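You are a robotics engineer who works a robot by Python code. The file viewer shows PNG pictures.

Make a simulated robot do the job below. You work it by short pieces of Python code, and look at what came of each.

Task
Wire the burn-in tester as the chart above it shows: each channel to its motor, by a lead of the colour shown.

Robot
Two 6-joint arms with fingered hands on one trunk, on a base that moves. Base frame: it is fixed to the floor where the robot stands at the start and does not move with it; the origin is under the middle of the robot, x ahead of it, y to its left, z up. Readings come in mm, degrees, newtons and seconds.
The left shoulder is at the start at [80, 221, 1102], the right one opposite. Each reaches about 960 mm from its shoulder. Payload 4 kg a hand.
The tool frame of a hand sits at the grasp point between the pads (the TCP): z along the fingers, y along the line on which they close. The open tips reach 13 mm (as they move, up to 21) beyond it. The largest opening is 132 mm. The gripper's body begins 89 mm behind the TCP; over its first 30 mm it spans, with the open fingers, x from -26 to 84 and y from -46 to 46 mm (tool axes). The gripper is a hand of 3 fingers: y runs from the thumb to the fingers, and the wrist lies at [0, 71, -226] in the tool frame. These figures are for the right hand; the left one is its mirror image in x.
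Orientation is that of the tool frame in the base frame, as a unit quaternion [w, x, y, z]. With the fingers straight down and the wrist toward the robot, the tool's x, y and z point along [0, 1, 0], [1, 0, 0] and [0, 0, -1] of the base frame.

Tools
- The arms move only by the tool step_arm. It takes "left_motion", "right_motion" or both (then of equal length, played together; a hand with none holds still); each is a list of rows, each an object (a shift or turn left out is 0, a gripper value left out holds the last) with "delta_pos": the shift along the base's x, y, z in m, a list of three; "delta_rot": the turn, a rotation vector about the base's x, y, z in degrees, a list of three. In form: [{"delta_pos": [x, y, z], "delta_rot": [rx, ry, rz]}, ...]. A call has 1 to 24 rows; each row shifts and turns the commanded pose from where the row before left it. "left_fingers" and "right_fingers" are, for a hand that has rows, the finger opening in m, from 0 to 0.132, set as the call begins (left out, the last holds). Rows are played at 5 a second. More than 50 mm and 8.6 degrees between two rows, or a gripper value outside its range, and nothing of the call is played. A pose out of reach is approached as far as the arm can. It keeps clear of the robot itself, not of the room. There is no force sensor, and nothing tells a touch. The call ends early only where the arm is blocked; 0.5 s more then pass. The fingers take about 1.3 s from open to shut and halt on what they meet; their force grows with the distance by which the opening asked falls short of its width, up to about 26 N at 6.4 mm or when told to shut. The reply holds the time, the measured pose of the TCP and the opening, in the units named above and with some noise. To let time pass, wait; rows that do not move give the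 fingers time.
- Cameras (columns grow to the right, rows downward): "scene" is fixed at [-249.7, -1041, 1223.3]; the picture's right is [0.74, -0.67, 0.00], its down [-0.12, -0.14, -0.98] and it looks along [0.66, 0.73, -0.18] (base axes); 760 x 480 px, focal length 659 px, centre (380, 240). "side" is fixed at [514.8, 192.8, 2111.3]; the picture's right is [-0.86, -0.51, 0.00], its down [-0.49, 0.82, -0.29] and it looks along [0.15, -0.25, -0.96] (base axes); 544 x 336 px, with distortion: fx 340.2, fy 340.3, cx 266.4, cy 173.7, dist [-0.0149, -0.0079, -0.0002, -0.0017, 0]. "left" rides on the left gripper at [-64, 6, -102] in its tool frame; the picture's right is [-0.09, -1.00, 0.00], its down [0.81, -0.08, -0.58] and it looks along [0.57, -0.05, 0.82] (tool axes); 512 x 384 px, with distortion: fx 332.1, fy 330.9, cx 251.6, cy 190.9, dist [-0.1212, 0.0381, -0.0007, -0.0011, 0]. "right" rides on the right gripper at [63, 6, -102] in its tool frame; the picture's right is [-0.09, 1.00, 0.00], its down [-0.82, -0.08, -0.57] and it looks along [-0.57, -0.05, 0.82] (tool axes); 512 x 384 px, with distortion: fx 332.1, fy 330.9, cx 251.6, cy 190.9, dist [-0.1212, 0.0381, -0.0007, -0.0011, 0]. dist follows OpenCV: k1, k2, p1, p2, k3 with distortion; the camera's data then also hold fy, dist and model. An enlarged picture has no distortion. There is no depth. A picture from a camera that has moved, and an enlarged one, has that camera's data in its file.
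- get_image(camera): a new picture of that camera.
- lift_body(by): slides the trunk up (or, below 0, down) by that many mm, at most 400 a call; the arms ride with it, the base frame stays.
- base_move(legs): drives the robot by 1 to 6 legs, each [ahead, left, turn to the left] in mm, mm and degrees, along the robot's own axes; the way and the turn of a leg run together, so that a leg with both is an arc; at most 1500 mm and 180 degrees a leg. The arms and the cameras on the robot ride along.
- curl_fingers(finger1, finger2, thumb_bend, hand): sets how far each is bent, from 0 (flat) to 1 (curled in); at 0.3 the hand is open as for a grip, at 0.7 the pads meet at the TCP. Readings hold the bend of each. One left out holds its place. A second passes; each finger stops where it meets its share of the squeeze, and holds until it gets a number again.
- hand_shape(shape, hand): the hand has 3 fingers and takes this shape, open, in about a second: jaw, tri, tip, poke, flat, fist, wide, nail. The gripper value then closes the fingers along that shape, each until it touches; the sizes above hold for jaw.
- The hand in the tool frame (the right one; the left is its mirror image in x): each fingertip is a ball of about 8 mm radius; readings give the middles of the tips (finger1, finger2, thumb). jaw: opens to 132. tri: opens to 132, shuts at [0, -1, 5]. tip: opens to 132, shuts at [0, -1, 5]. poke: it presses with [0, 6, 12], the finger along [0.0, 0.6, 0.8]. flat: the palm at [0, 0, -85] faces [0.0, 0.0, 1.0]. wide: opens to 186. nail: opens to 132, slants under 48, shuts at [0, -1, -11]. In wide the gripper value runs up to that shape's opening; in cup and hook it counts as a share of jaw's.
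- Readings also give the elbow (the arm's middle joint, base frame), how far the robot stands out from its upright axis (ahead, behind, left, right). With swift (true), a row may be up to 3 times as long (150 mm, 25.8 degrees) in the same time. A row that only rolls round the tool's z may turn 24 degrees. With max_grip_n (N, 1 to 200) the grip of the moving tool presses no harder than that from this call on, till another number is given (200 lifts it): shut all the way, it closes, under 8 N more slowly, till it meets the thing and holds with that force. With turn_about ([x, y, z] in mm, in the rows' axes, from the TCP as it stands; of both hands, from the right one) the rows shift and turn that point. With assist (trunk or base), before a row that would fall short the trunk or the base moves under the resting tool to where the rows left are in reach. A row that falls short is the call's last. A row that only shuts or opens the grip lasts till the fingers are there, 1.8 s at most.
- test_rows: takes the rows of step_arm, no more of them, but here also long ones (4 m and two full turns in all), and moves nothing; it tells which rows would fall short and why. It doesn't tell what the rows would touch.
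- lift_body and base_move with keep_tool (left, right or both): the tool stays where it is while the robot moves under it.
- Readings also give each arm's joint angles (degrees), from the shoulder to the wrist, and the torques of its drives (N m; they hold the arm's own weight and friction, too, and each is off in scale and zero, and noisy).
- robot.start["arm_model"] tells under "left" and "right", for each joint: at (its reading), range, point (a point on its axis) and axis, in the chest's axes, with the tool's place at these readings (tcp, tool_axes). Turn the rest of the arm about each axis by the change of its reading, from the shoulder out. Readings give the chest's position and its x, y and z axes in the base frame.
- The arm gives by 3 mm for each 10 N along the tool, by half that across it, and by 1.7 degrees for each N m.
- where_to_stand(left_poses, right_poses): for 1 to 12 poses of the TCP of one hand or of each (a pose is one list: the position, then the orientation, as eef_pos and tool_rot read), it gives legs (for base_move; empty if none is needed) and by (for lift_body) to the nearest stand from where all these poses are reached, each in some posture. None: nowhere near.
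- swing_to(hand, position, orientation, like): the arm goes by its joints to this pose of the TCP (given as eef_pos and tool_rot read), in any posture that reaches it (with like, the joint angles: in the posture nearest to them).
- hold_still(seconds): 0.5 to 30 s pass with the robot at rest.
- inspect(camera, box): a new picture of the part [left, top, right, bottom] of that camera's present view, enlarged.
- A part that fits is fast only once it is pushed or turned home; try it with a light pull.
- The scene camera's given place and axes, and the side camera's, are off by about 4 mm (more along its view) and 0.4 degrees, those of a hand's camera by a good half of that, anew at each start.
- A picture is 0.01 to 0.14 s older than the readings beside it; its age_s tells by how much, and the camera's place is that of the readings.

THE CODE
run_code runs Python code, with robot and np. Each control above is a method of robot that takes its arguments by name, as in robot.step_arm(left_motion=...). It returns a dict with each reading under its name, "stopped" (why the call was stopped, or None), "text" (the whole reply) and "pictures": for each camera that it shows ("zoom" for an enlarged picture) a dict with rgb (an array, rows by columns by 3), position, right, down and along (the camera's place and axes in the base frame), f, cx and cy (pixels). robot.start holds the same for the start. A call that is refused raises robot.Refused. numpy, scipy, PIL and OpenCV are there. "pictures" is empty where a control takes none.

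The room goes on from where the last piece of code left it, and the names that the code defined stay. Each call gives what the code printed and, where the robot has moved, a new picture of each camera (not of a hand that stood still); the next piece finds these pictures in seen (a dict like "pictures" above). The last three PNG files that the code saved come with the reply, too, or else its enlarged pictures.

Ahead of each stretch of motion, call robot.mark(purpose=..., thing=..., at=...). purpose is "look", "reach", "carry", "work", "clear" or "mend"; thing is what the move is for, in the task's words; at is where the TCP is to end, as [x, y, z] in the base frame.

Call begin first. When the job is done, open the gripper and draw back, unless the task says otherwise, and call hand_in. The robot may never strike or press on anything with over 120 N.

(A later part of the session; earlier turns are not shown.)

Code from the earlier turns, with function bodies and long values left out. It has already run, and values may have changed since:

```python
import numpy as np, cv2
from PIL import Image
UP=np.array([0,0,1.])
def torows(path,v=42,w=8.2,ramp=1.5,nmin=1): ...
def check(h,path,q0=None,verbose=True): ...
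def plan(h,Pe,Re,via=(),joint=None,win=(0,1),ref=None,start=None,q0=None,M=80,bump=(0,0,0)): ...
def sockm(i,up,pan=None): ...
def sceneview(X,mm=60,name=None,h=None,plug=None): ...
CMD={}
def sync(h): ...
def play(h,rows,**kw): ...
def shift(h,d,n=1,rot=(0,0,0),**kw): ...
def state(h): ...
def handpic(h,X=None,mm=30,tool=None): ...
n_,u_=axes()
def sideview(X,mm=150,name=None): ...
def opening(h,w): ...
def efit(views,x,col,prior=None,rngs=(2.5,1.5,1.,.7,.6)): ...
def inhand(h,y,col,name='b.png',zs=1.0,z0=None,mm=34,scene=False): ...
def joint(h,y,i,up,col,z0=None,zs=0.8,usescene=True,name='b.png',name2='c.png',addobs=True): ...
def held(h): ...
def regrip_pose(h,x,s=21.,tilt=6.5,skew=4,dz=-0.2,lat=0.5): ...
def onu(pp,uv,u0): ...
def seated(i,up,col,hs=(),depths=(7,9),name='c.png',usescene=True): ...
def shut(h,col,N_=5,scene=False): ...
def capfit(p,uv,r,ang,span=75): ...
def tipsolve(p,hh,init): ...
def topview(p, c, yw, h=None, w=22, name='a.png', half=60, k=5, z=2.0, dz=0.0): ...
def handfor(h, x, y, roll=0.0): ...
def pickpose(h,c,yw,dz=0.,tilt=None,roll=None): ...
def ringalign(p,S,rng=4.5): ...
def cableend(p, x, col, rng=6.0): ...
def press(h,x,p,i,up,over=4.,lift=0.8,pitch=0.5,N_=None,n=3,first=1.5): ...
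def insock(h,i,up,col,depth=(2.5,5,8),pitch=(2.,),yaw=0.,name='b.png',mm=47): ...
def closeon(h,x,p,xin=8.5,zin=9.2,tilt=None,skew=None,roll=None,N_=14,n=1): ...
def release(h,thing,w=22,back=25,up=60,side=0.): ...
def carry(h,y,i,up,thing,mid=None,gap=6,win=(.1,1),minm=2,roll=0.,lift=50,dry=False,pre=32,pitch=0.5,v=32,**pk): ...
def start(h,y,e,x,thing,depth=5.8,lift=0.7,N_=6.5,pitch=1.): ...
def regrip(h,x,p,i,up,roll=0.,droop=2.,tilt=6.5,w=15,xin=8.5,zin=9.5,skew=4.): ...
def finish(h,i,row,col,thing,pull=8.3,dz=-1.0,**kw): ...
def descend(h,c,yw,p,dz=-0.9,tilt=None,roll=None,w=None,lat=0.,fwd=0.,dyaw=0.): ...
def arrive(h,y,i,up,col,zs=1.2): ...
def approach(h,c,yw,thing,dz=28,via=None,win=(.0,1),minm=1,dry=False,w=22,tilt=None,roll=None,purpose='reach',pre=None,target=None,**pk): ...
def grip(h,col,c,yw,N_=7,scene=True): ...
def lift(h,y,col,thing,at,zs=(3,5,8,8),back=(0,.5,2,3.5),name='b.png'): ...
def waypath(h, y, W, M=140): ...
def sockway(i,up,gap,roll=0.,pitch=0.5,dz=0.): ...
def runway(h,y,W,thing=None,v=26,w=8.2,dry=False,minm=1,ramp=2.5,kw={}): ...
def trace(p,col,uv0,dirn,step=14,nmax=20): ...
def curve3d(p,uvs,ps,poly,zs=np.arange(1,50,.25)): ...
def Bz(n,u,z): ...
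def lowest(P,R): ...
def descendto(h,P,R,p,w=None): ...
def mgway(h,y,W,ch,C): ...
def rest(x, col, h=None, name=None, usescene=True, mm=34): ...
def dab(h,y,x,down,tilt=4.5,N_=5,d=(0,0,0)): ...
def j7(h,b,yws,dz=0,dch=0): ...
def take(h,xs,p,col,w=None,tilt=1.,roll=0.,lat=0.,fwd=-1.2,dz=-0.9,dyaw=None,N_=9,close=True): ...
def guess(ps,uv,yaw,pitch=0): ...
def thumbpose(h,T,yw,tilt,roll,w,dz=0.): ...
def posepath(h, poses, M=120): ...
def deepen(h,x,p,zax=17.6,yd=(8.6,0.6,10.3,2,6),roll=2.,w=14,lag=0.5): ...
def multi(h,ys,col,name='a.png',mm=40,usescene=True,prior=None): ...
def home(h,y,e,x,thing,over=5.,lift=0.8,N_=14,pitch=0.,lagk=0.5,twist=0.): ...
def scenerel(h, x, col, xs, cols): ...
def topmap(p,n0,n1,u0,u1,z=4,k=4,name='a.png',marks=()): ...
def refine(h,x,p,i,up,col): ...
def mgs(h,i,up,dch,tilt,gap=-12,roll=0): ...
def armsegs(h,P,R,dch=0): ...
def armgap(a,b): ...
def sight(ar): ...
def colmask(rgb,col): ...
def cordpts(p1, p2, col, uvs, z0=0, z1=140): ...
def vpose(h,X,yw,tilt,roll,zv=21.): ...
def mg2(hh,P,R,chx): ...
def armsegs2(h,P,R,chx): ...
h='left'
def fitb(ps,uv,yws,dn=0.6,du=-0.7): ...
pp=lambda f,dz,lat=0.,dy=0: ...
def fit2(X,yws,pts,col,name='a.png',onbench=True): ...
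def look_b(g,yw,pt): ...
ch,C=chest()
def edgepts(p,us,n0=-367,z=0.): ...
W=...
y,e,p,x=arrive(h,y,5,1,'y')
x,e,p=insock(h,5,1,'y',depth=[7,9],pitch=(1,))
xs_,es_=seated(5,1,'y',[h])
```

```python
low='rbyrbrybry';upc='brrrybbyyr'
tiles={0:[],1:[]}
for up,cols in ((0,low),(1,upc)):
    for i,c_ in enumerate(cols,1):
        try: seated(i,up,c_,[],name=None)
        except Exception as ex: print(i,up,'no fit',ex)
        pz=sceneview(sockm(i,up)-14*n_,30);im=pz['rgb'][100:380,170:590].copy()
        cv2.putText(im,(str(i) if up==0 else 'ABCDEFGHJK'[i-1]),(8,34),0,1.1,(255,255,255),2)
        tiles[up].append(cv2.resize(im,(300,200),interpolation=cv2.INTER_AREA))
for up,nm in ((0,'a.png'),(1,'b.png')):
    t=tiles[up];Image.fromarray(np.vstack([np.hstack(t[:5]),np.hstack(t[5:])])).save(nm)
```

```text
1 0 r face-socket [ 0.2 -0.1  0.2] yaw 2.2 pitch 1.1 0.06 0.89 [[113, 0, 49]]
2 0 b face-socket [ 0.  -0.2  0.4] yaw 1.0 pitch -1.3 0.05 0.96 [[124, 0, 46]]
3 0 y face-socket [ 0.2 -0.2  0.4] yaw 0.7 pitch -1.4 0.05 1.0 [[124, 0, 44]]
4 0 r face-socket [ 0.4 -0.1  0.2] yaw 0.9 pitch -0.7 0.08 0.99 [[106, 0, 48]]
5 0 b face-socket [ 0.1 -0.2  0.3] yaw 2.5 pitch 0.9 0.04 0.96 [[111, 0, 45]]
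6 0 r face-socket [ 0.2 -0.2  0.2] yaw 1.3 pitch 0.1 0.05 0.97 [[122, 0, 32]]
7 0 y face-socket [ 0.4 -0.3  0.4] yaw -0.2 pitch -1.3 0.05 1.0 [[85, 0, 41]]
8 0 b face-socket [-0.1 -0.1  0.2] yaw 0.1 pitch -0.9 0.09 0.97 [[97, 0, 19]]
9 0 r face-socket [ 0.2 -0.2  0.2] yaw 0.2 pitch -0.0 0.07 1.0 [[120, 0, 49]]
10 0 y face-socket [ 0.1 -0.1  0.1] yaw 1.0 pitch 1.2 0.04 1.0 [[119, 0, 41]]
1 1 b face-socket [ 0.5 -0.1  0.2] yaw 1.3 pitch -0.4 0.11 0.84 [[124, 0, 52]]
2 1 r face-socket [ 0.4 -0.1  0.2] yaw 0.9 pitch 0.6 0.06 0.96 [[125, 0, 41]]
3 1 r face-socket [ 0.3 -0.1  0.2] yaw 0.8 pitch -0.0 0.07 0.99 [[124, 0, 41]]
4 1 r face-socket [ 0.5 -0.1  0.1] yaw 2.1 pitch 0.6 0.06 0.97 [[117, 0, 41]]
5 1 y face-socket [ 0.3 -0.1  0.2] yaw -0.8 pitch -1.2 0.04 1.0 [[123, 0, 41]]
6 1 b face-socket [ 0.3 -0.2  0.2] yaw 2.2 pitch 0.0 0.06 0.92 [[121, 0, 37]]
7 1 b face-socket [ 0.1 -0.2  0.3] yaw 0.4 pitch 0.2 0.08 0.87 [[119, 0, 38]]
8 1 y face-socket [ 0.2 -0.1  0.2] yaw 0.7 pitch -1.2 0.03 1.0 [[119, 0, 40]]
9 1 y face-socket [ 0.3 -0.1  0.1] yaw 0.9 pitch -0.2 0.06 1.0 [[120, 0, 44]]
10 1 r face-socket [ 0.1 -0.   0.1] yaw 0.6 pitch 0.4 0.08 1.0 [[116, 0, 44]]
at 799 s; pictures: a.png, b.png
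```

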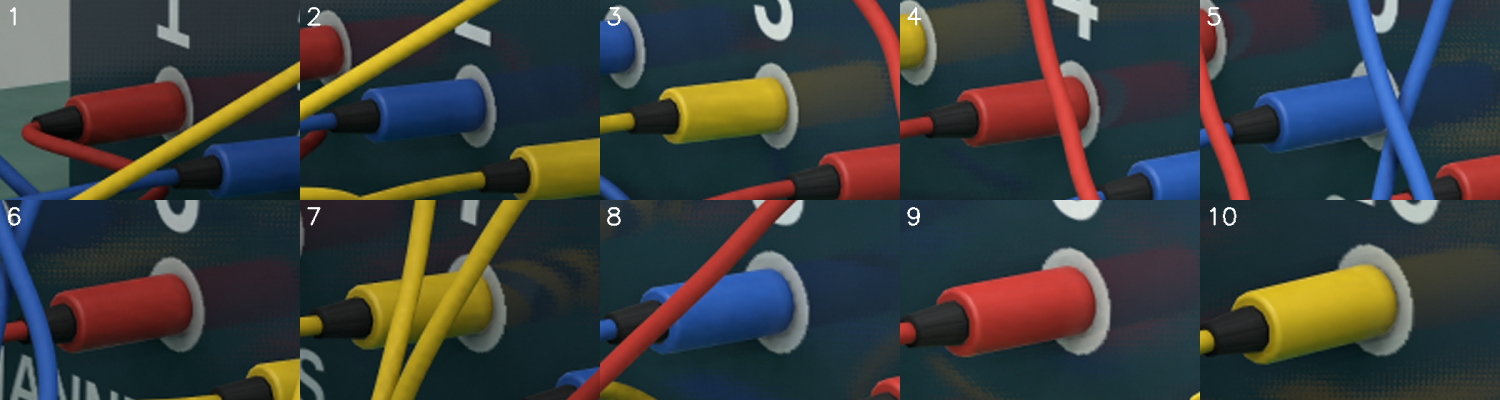

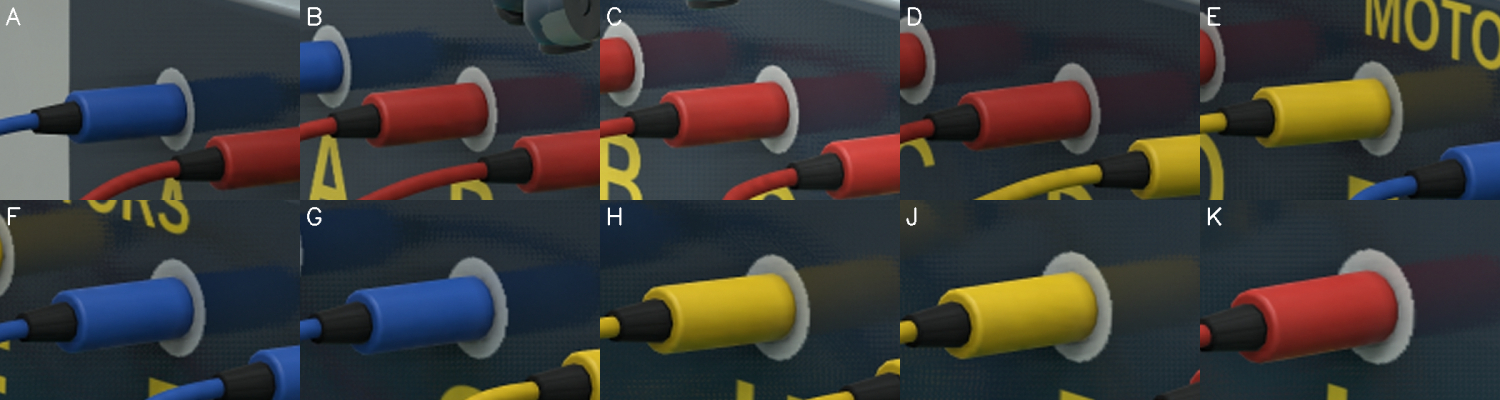

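```python
sync(h);P0,R0=CMD[h];P=Bz(-265,225,235)
path=plan(h,P,R0,via=[Bz(-170,245,225)],joint=False,start=CMD[h]);assert check(h,path) is not None
robot.mark(purpose='clear',thing='burn-in tester',at=P.round().tolist())
play(h,torows(path,v=32,w=8,ramp=2),**opening(h,80));state(h)
pc=sideview(Bz(170,290,330),330);
pt=sideview(Bz(-95,130,40),150);Image.fromarray(cv2.resize(pt['rgb'],None,fx=1.6,fy=1.6,interpolation=cv2.INTER_CUBIC)).save('a.png')
pw=sceneview(Bz(-95,125,65),150,'b.png')
r_=robot.inspect(camera='side',box=[85,5,255,170])['pictures']['zoom'];Image.fromarray(cv2.resize(r_['rgb'],None,fx=1.6,fy=1.6,interpolation=cv2.INTER_CUBIC)).save('c.png')
```

```text
margins [ 77.8  57.1  25.6 119.8  -5.6  89. ] |J6|min 106.0 elbow z 1164.0 hand low 223 panel 79 q end [ -29.2   -8.9  121.4  -44.2 -120.6  -82.5]
t 800.4 tcp [-187.1  237.7  216.4] meas-cmd [ 77.9  12.7 -18.6] [ 0.  -0.  -0.1] w 79.7 tips [[-12.4, 48.1, 4.4], [12.2, 47.6, 5.5], [-0.4, -49.1, 4.3]] tq [-0.8  6.4  4.7 -0.2  0.2 -0. ]
at 800 s; pictures: scene, left, side, a.png, b.png, c.png
```

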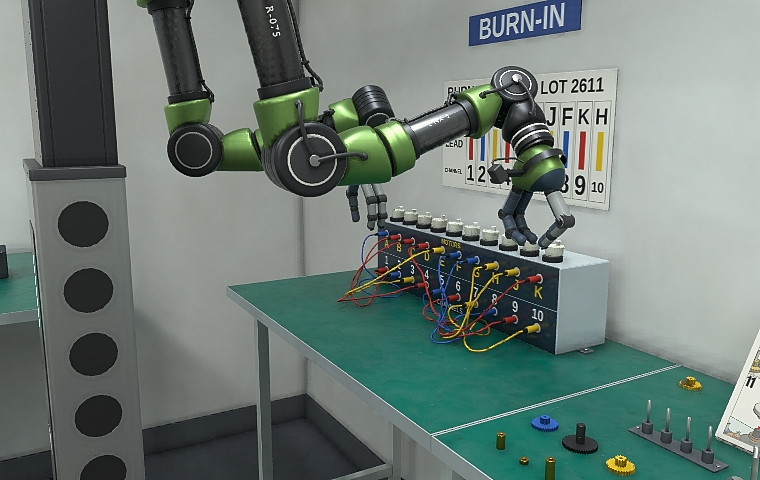

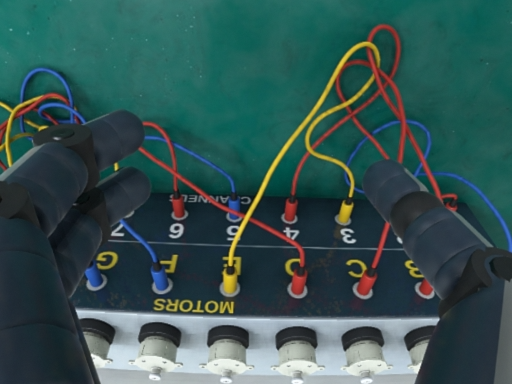

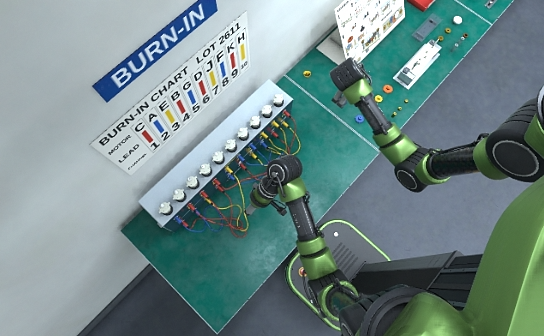

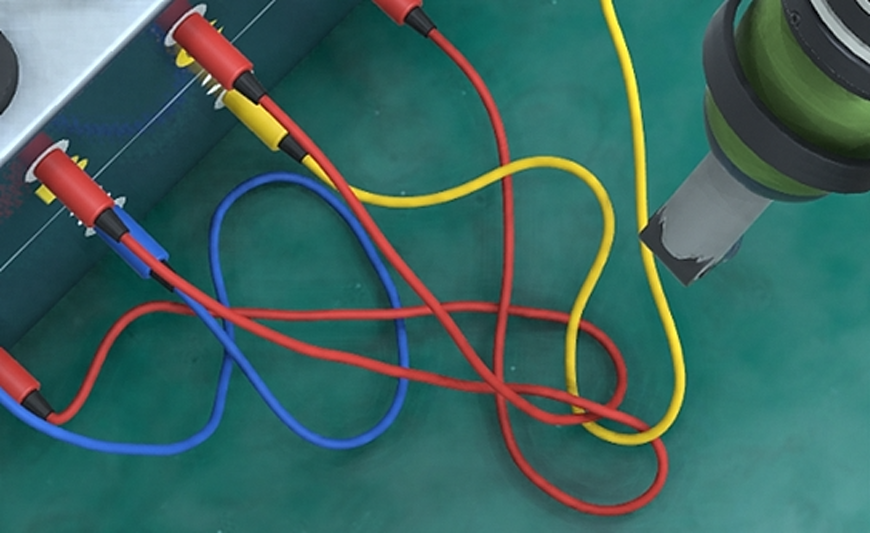

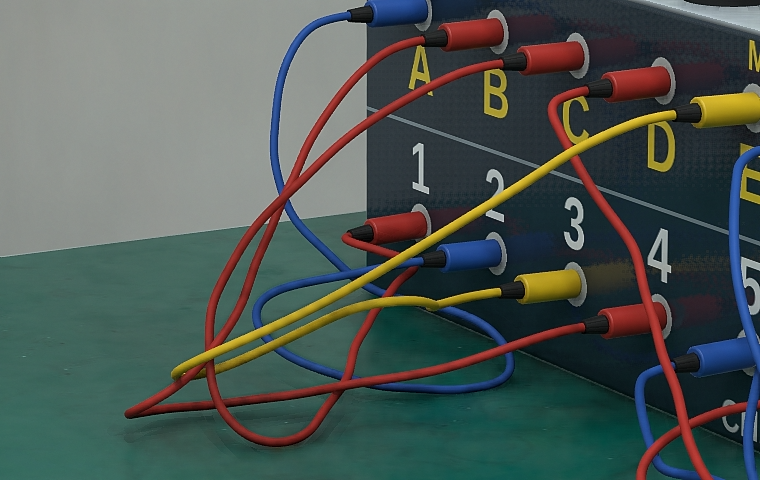

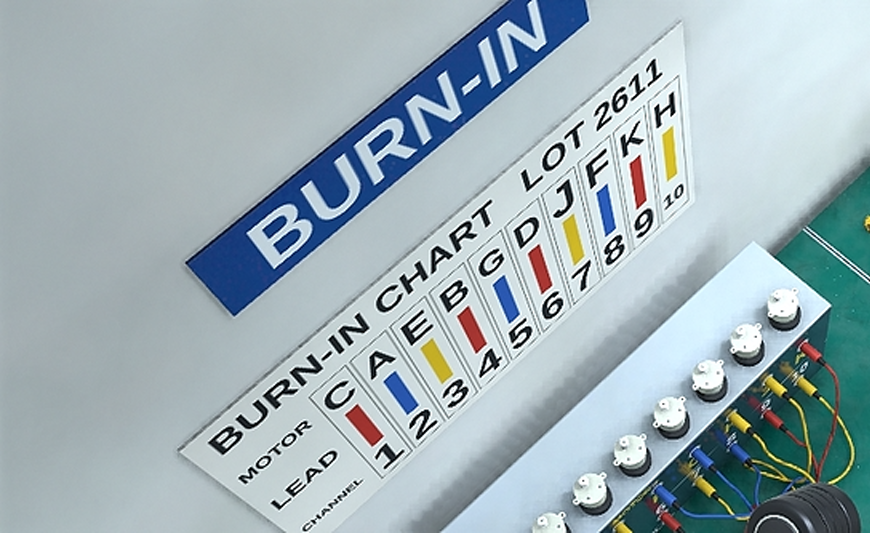

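```python
sync(h)
pt=sideview(Bz(-80,455,25),105);Image.fromarray(cv2.resize(pt['rgb'],None,fx=2,fy=2,interpolation=cv2.INTER_CUBIC)).save('a.png')
pw=sceneview(Bz(-85,440,35),105);Image.fromarray(cv2.resize(pw['rgb'],None,fx=1.5,fy=1.5,interpolation=cv2.INTER_CUBIC)).save('b.png')
pr_=handpic('right',X=Bz(-80,480,25),mm=95);pl_=handpic('left',X=Bz(-95,420,20),mm=95)
Image.fromarray(cv2.resize(np.hstack([pr_['rgb'],pl_['rgb']]),None,fx=1.4,fy=1.4,interpolation=cv2.INTER_CUBIC)).save('c.png')
```

```text
at 800 s; pictures: a.png, b.png, c.png
```

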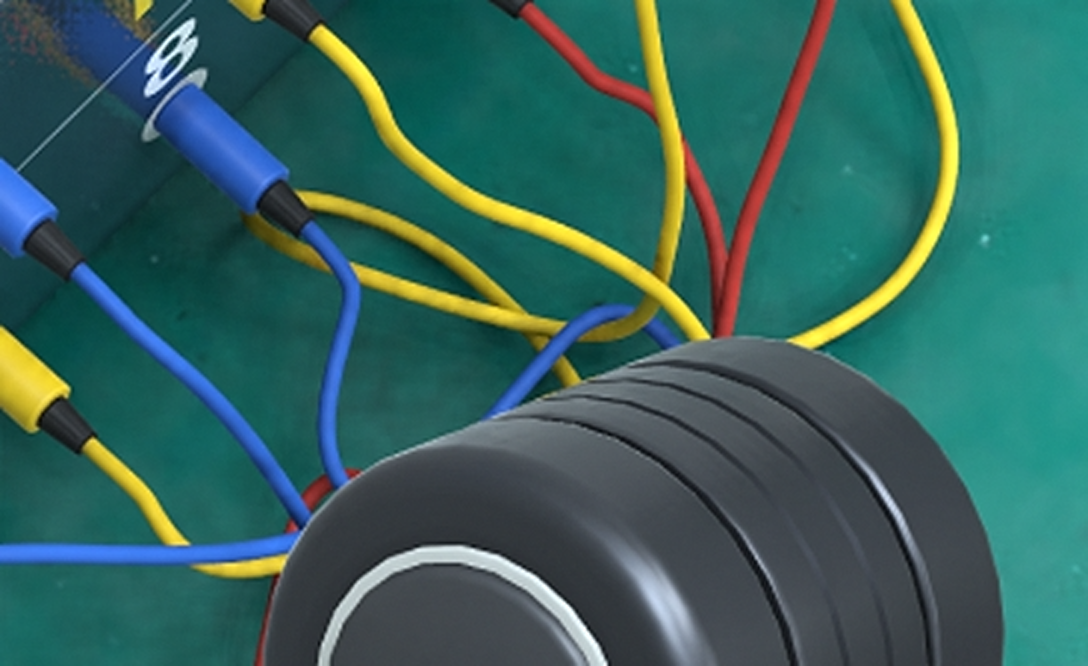

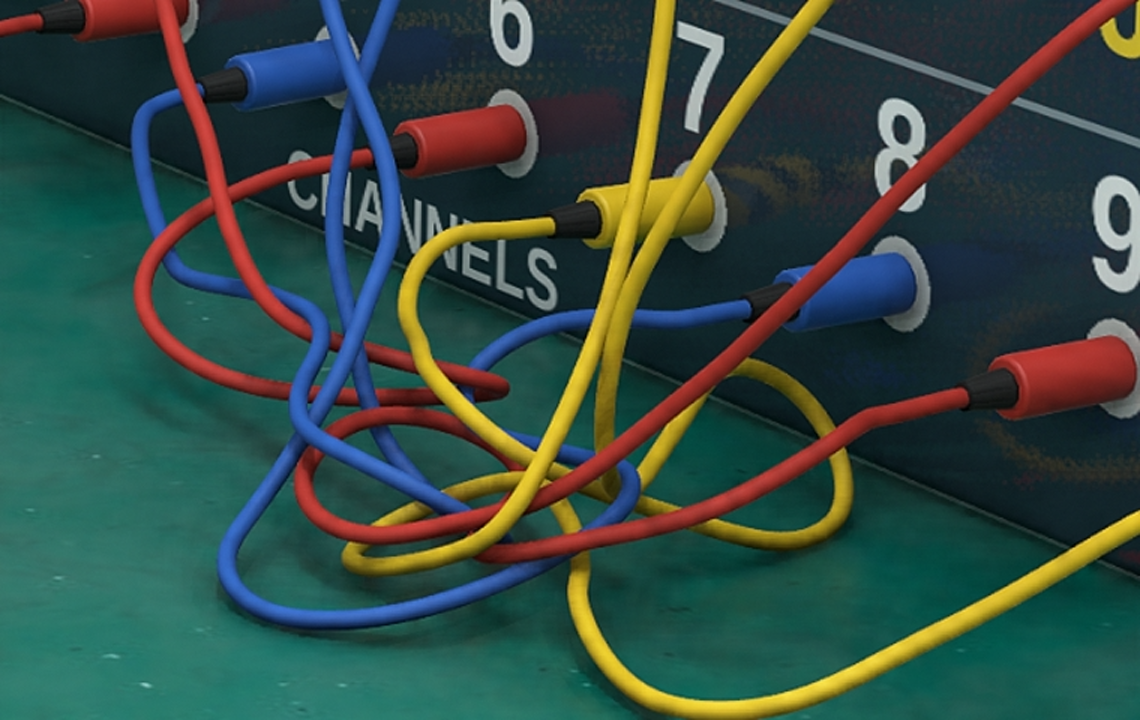

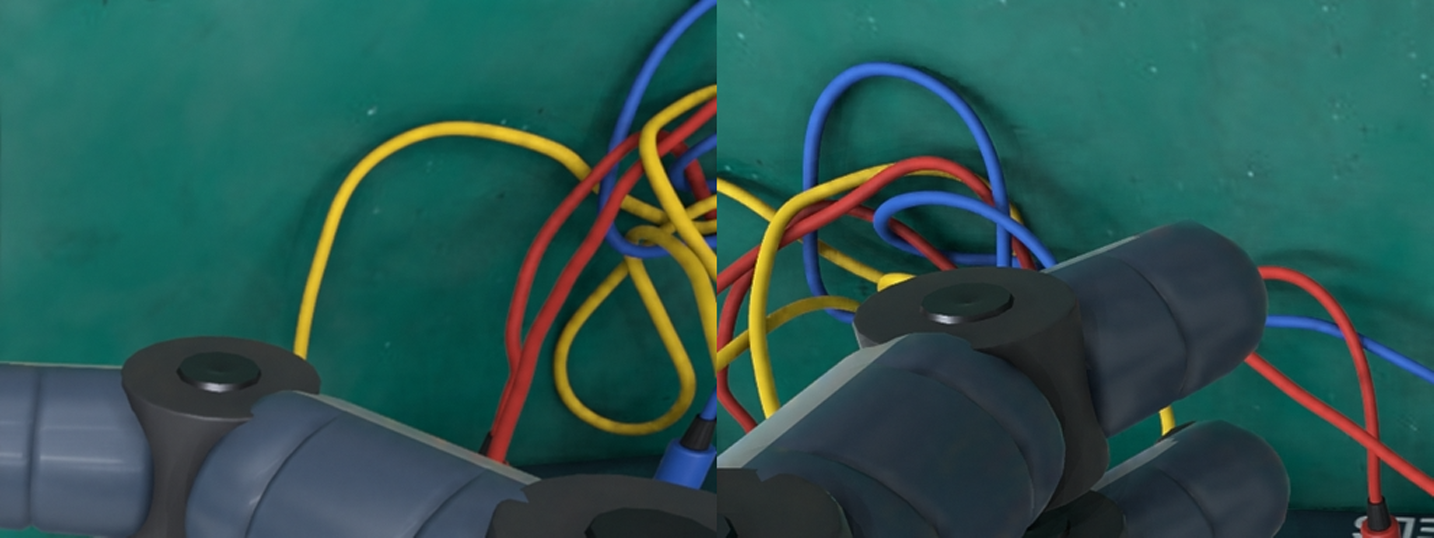

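```python
now=robot.get_image(camera='scene')['pictures']['scene']['rgb'];st=robot.start['pictures']['scene']['rgb']
Image.fromarray(cv2.resize(np.vstack([st[180:480,220:760],now[180:480,220:760]]),None,fx=1.7,fy=1.7,interpolation=cv2.INTER_CUBIC)).save('a.png')
now=robot.get_image(camera='side')['pictures']['side']['rgb'];st=robot.start['pictures']['side']['rgb']
Image.fromarray(np.hstack([st,now])).save('b.png')
for i,up,c_ in ((5,1,'y'),(3,0,'y'),(4,1,'r'),(6,1,'b'),(8,0,'b')): seated(i,up,c_,[],name=None)
```

```text
5 1 y face-socket [ 0.2 -0.1  0.2] yaw -0.6 pitch -1.2 0.04 1.0 [[123, 0, 41]]
3 0 y face-socket [ 0.2 -0.2  0.4] yaw 0.6 pitch -1.4 0.04 1.0 [[124, 0, 44]]
4 1 r face-socket [ 0.5 -0.1  0.1] yaw 2.0 pitch 0.6 0.07 0.96 [[117, 0, 44]]
6 1 b face-socket [ 0.3 -0.2  0.2] yaw 2.1 pitch -0.0 0.06 0.92 [[121, 0, 34]]
8 0 b face-socket [-0.1 -0.1  0.2] yaw -0.0 pitch -0.9 0.08 0.95 [[98, 0, 21]]
at 800 s; pictures: a.png, b.png
```

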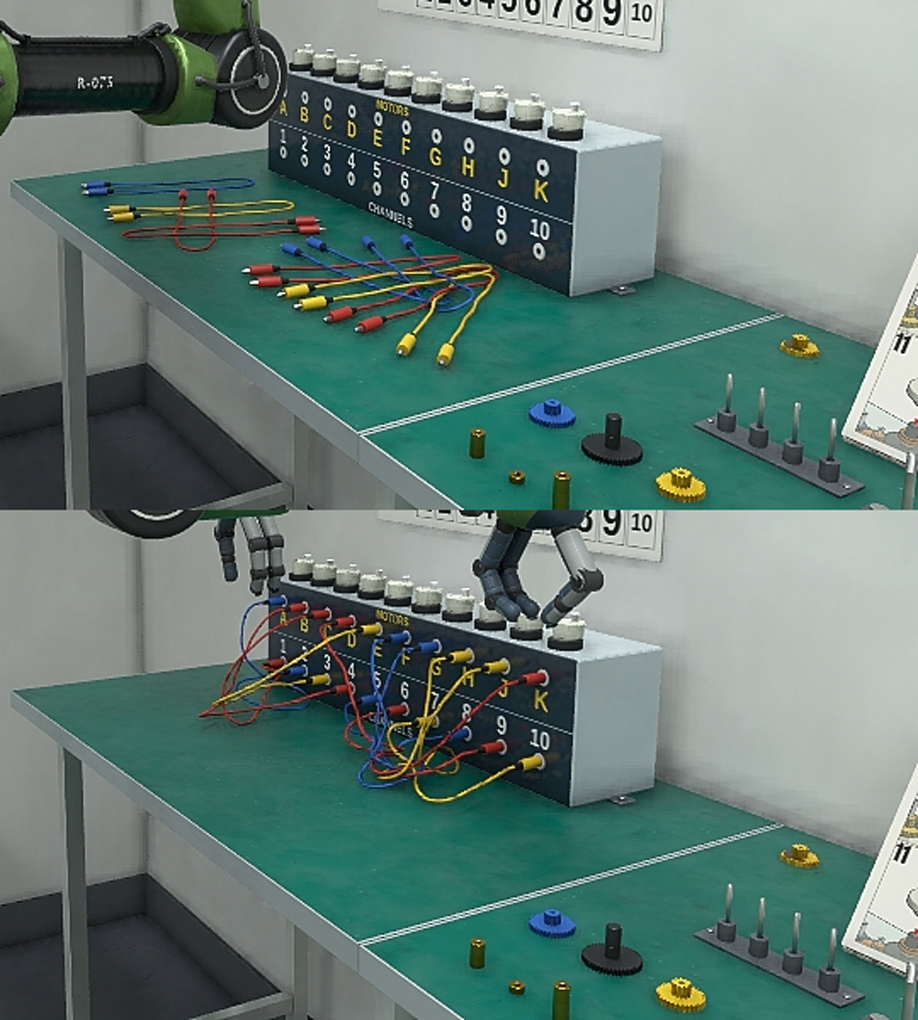

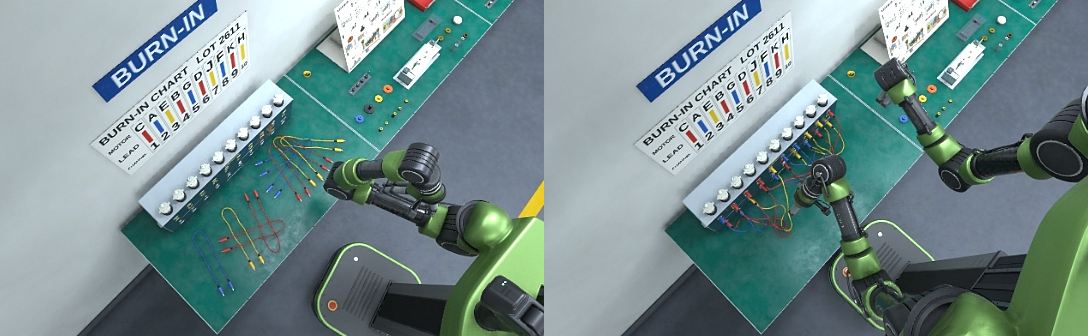

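Request:
hand_in()

```text
Handed in.
```

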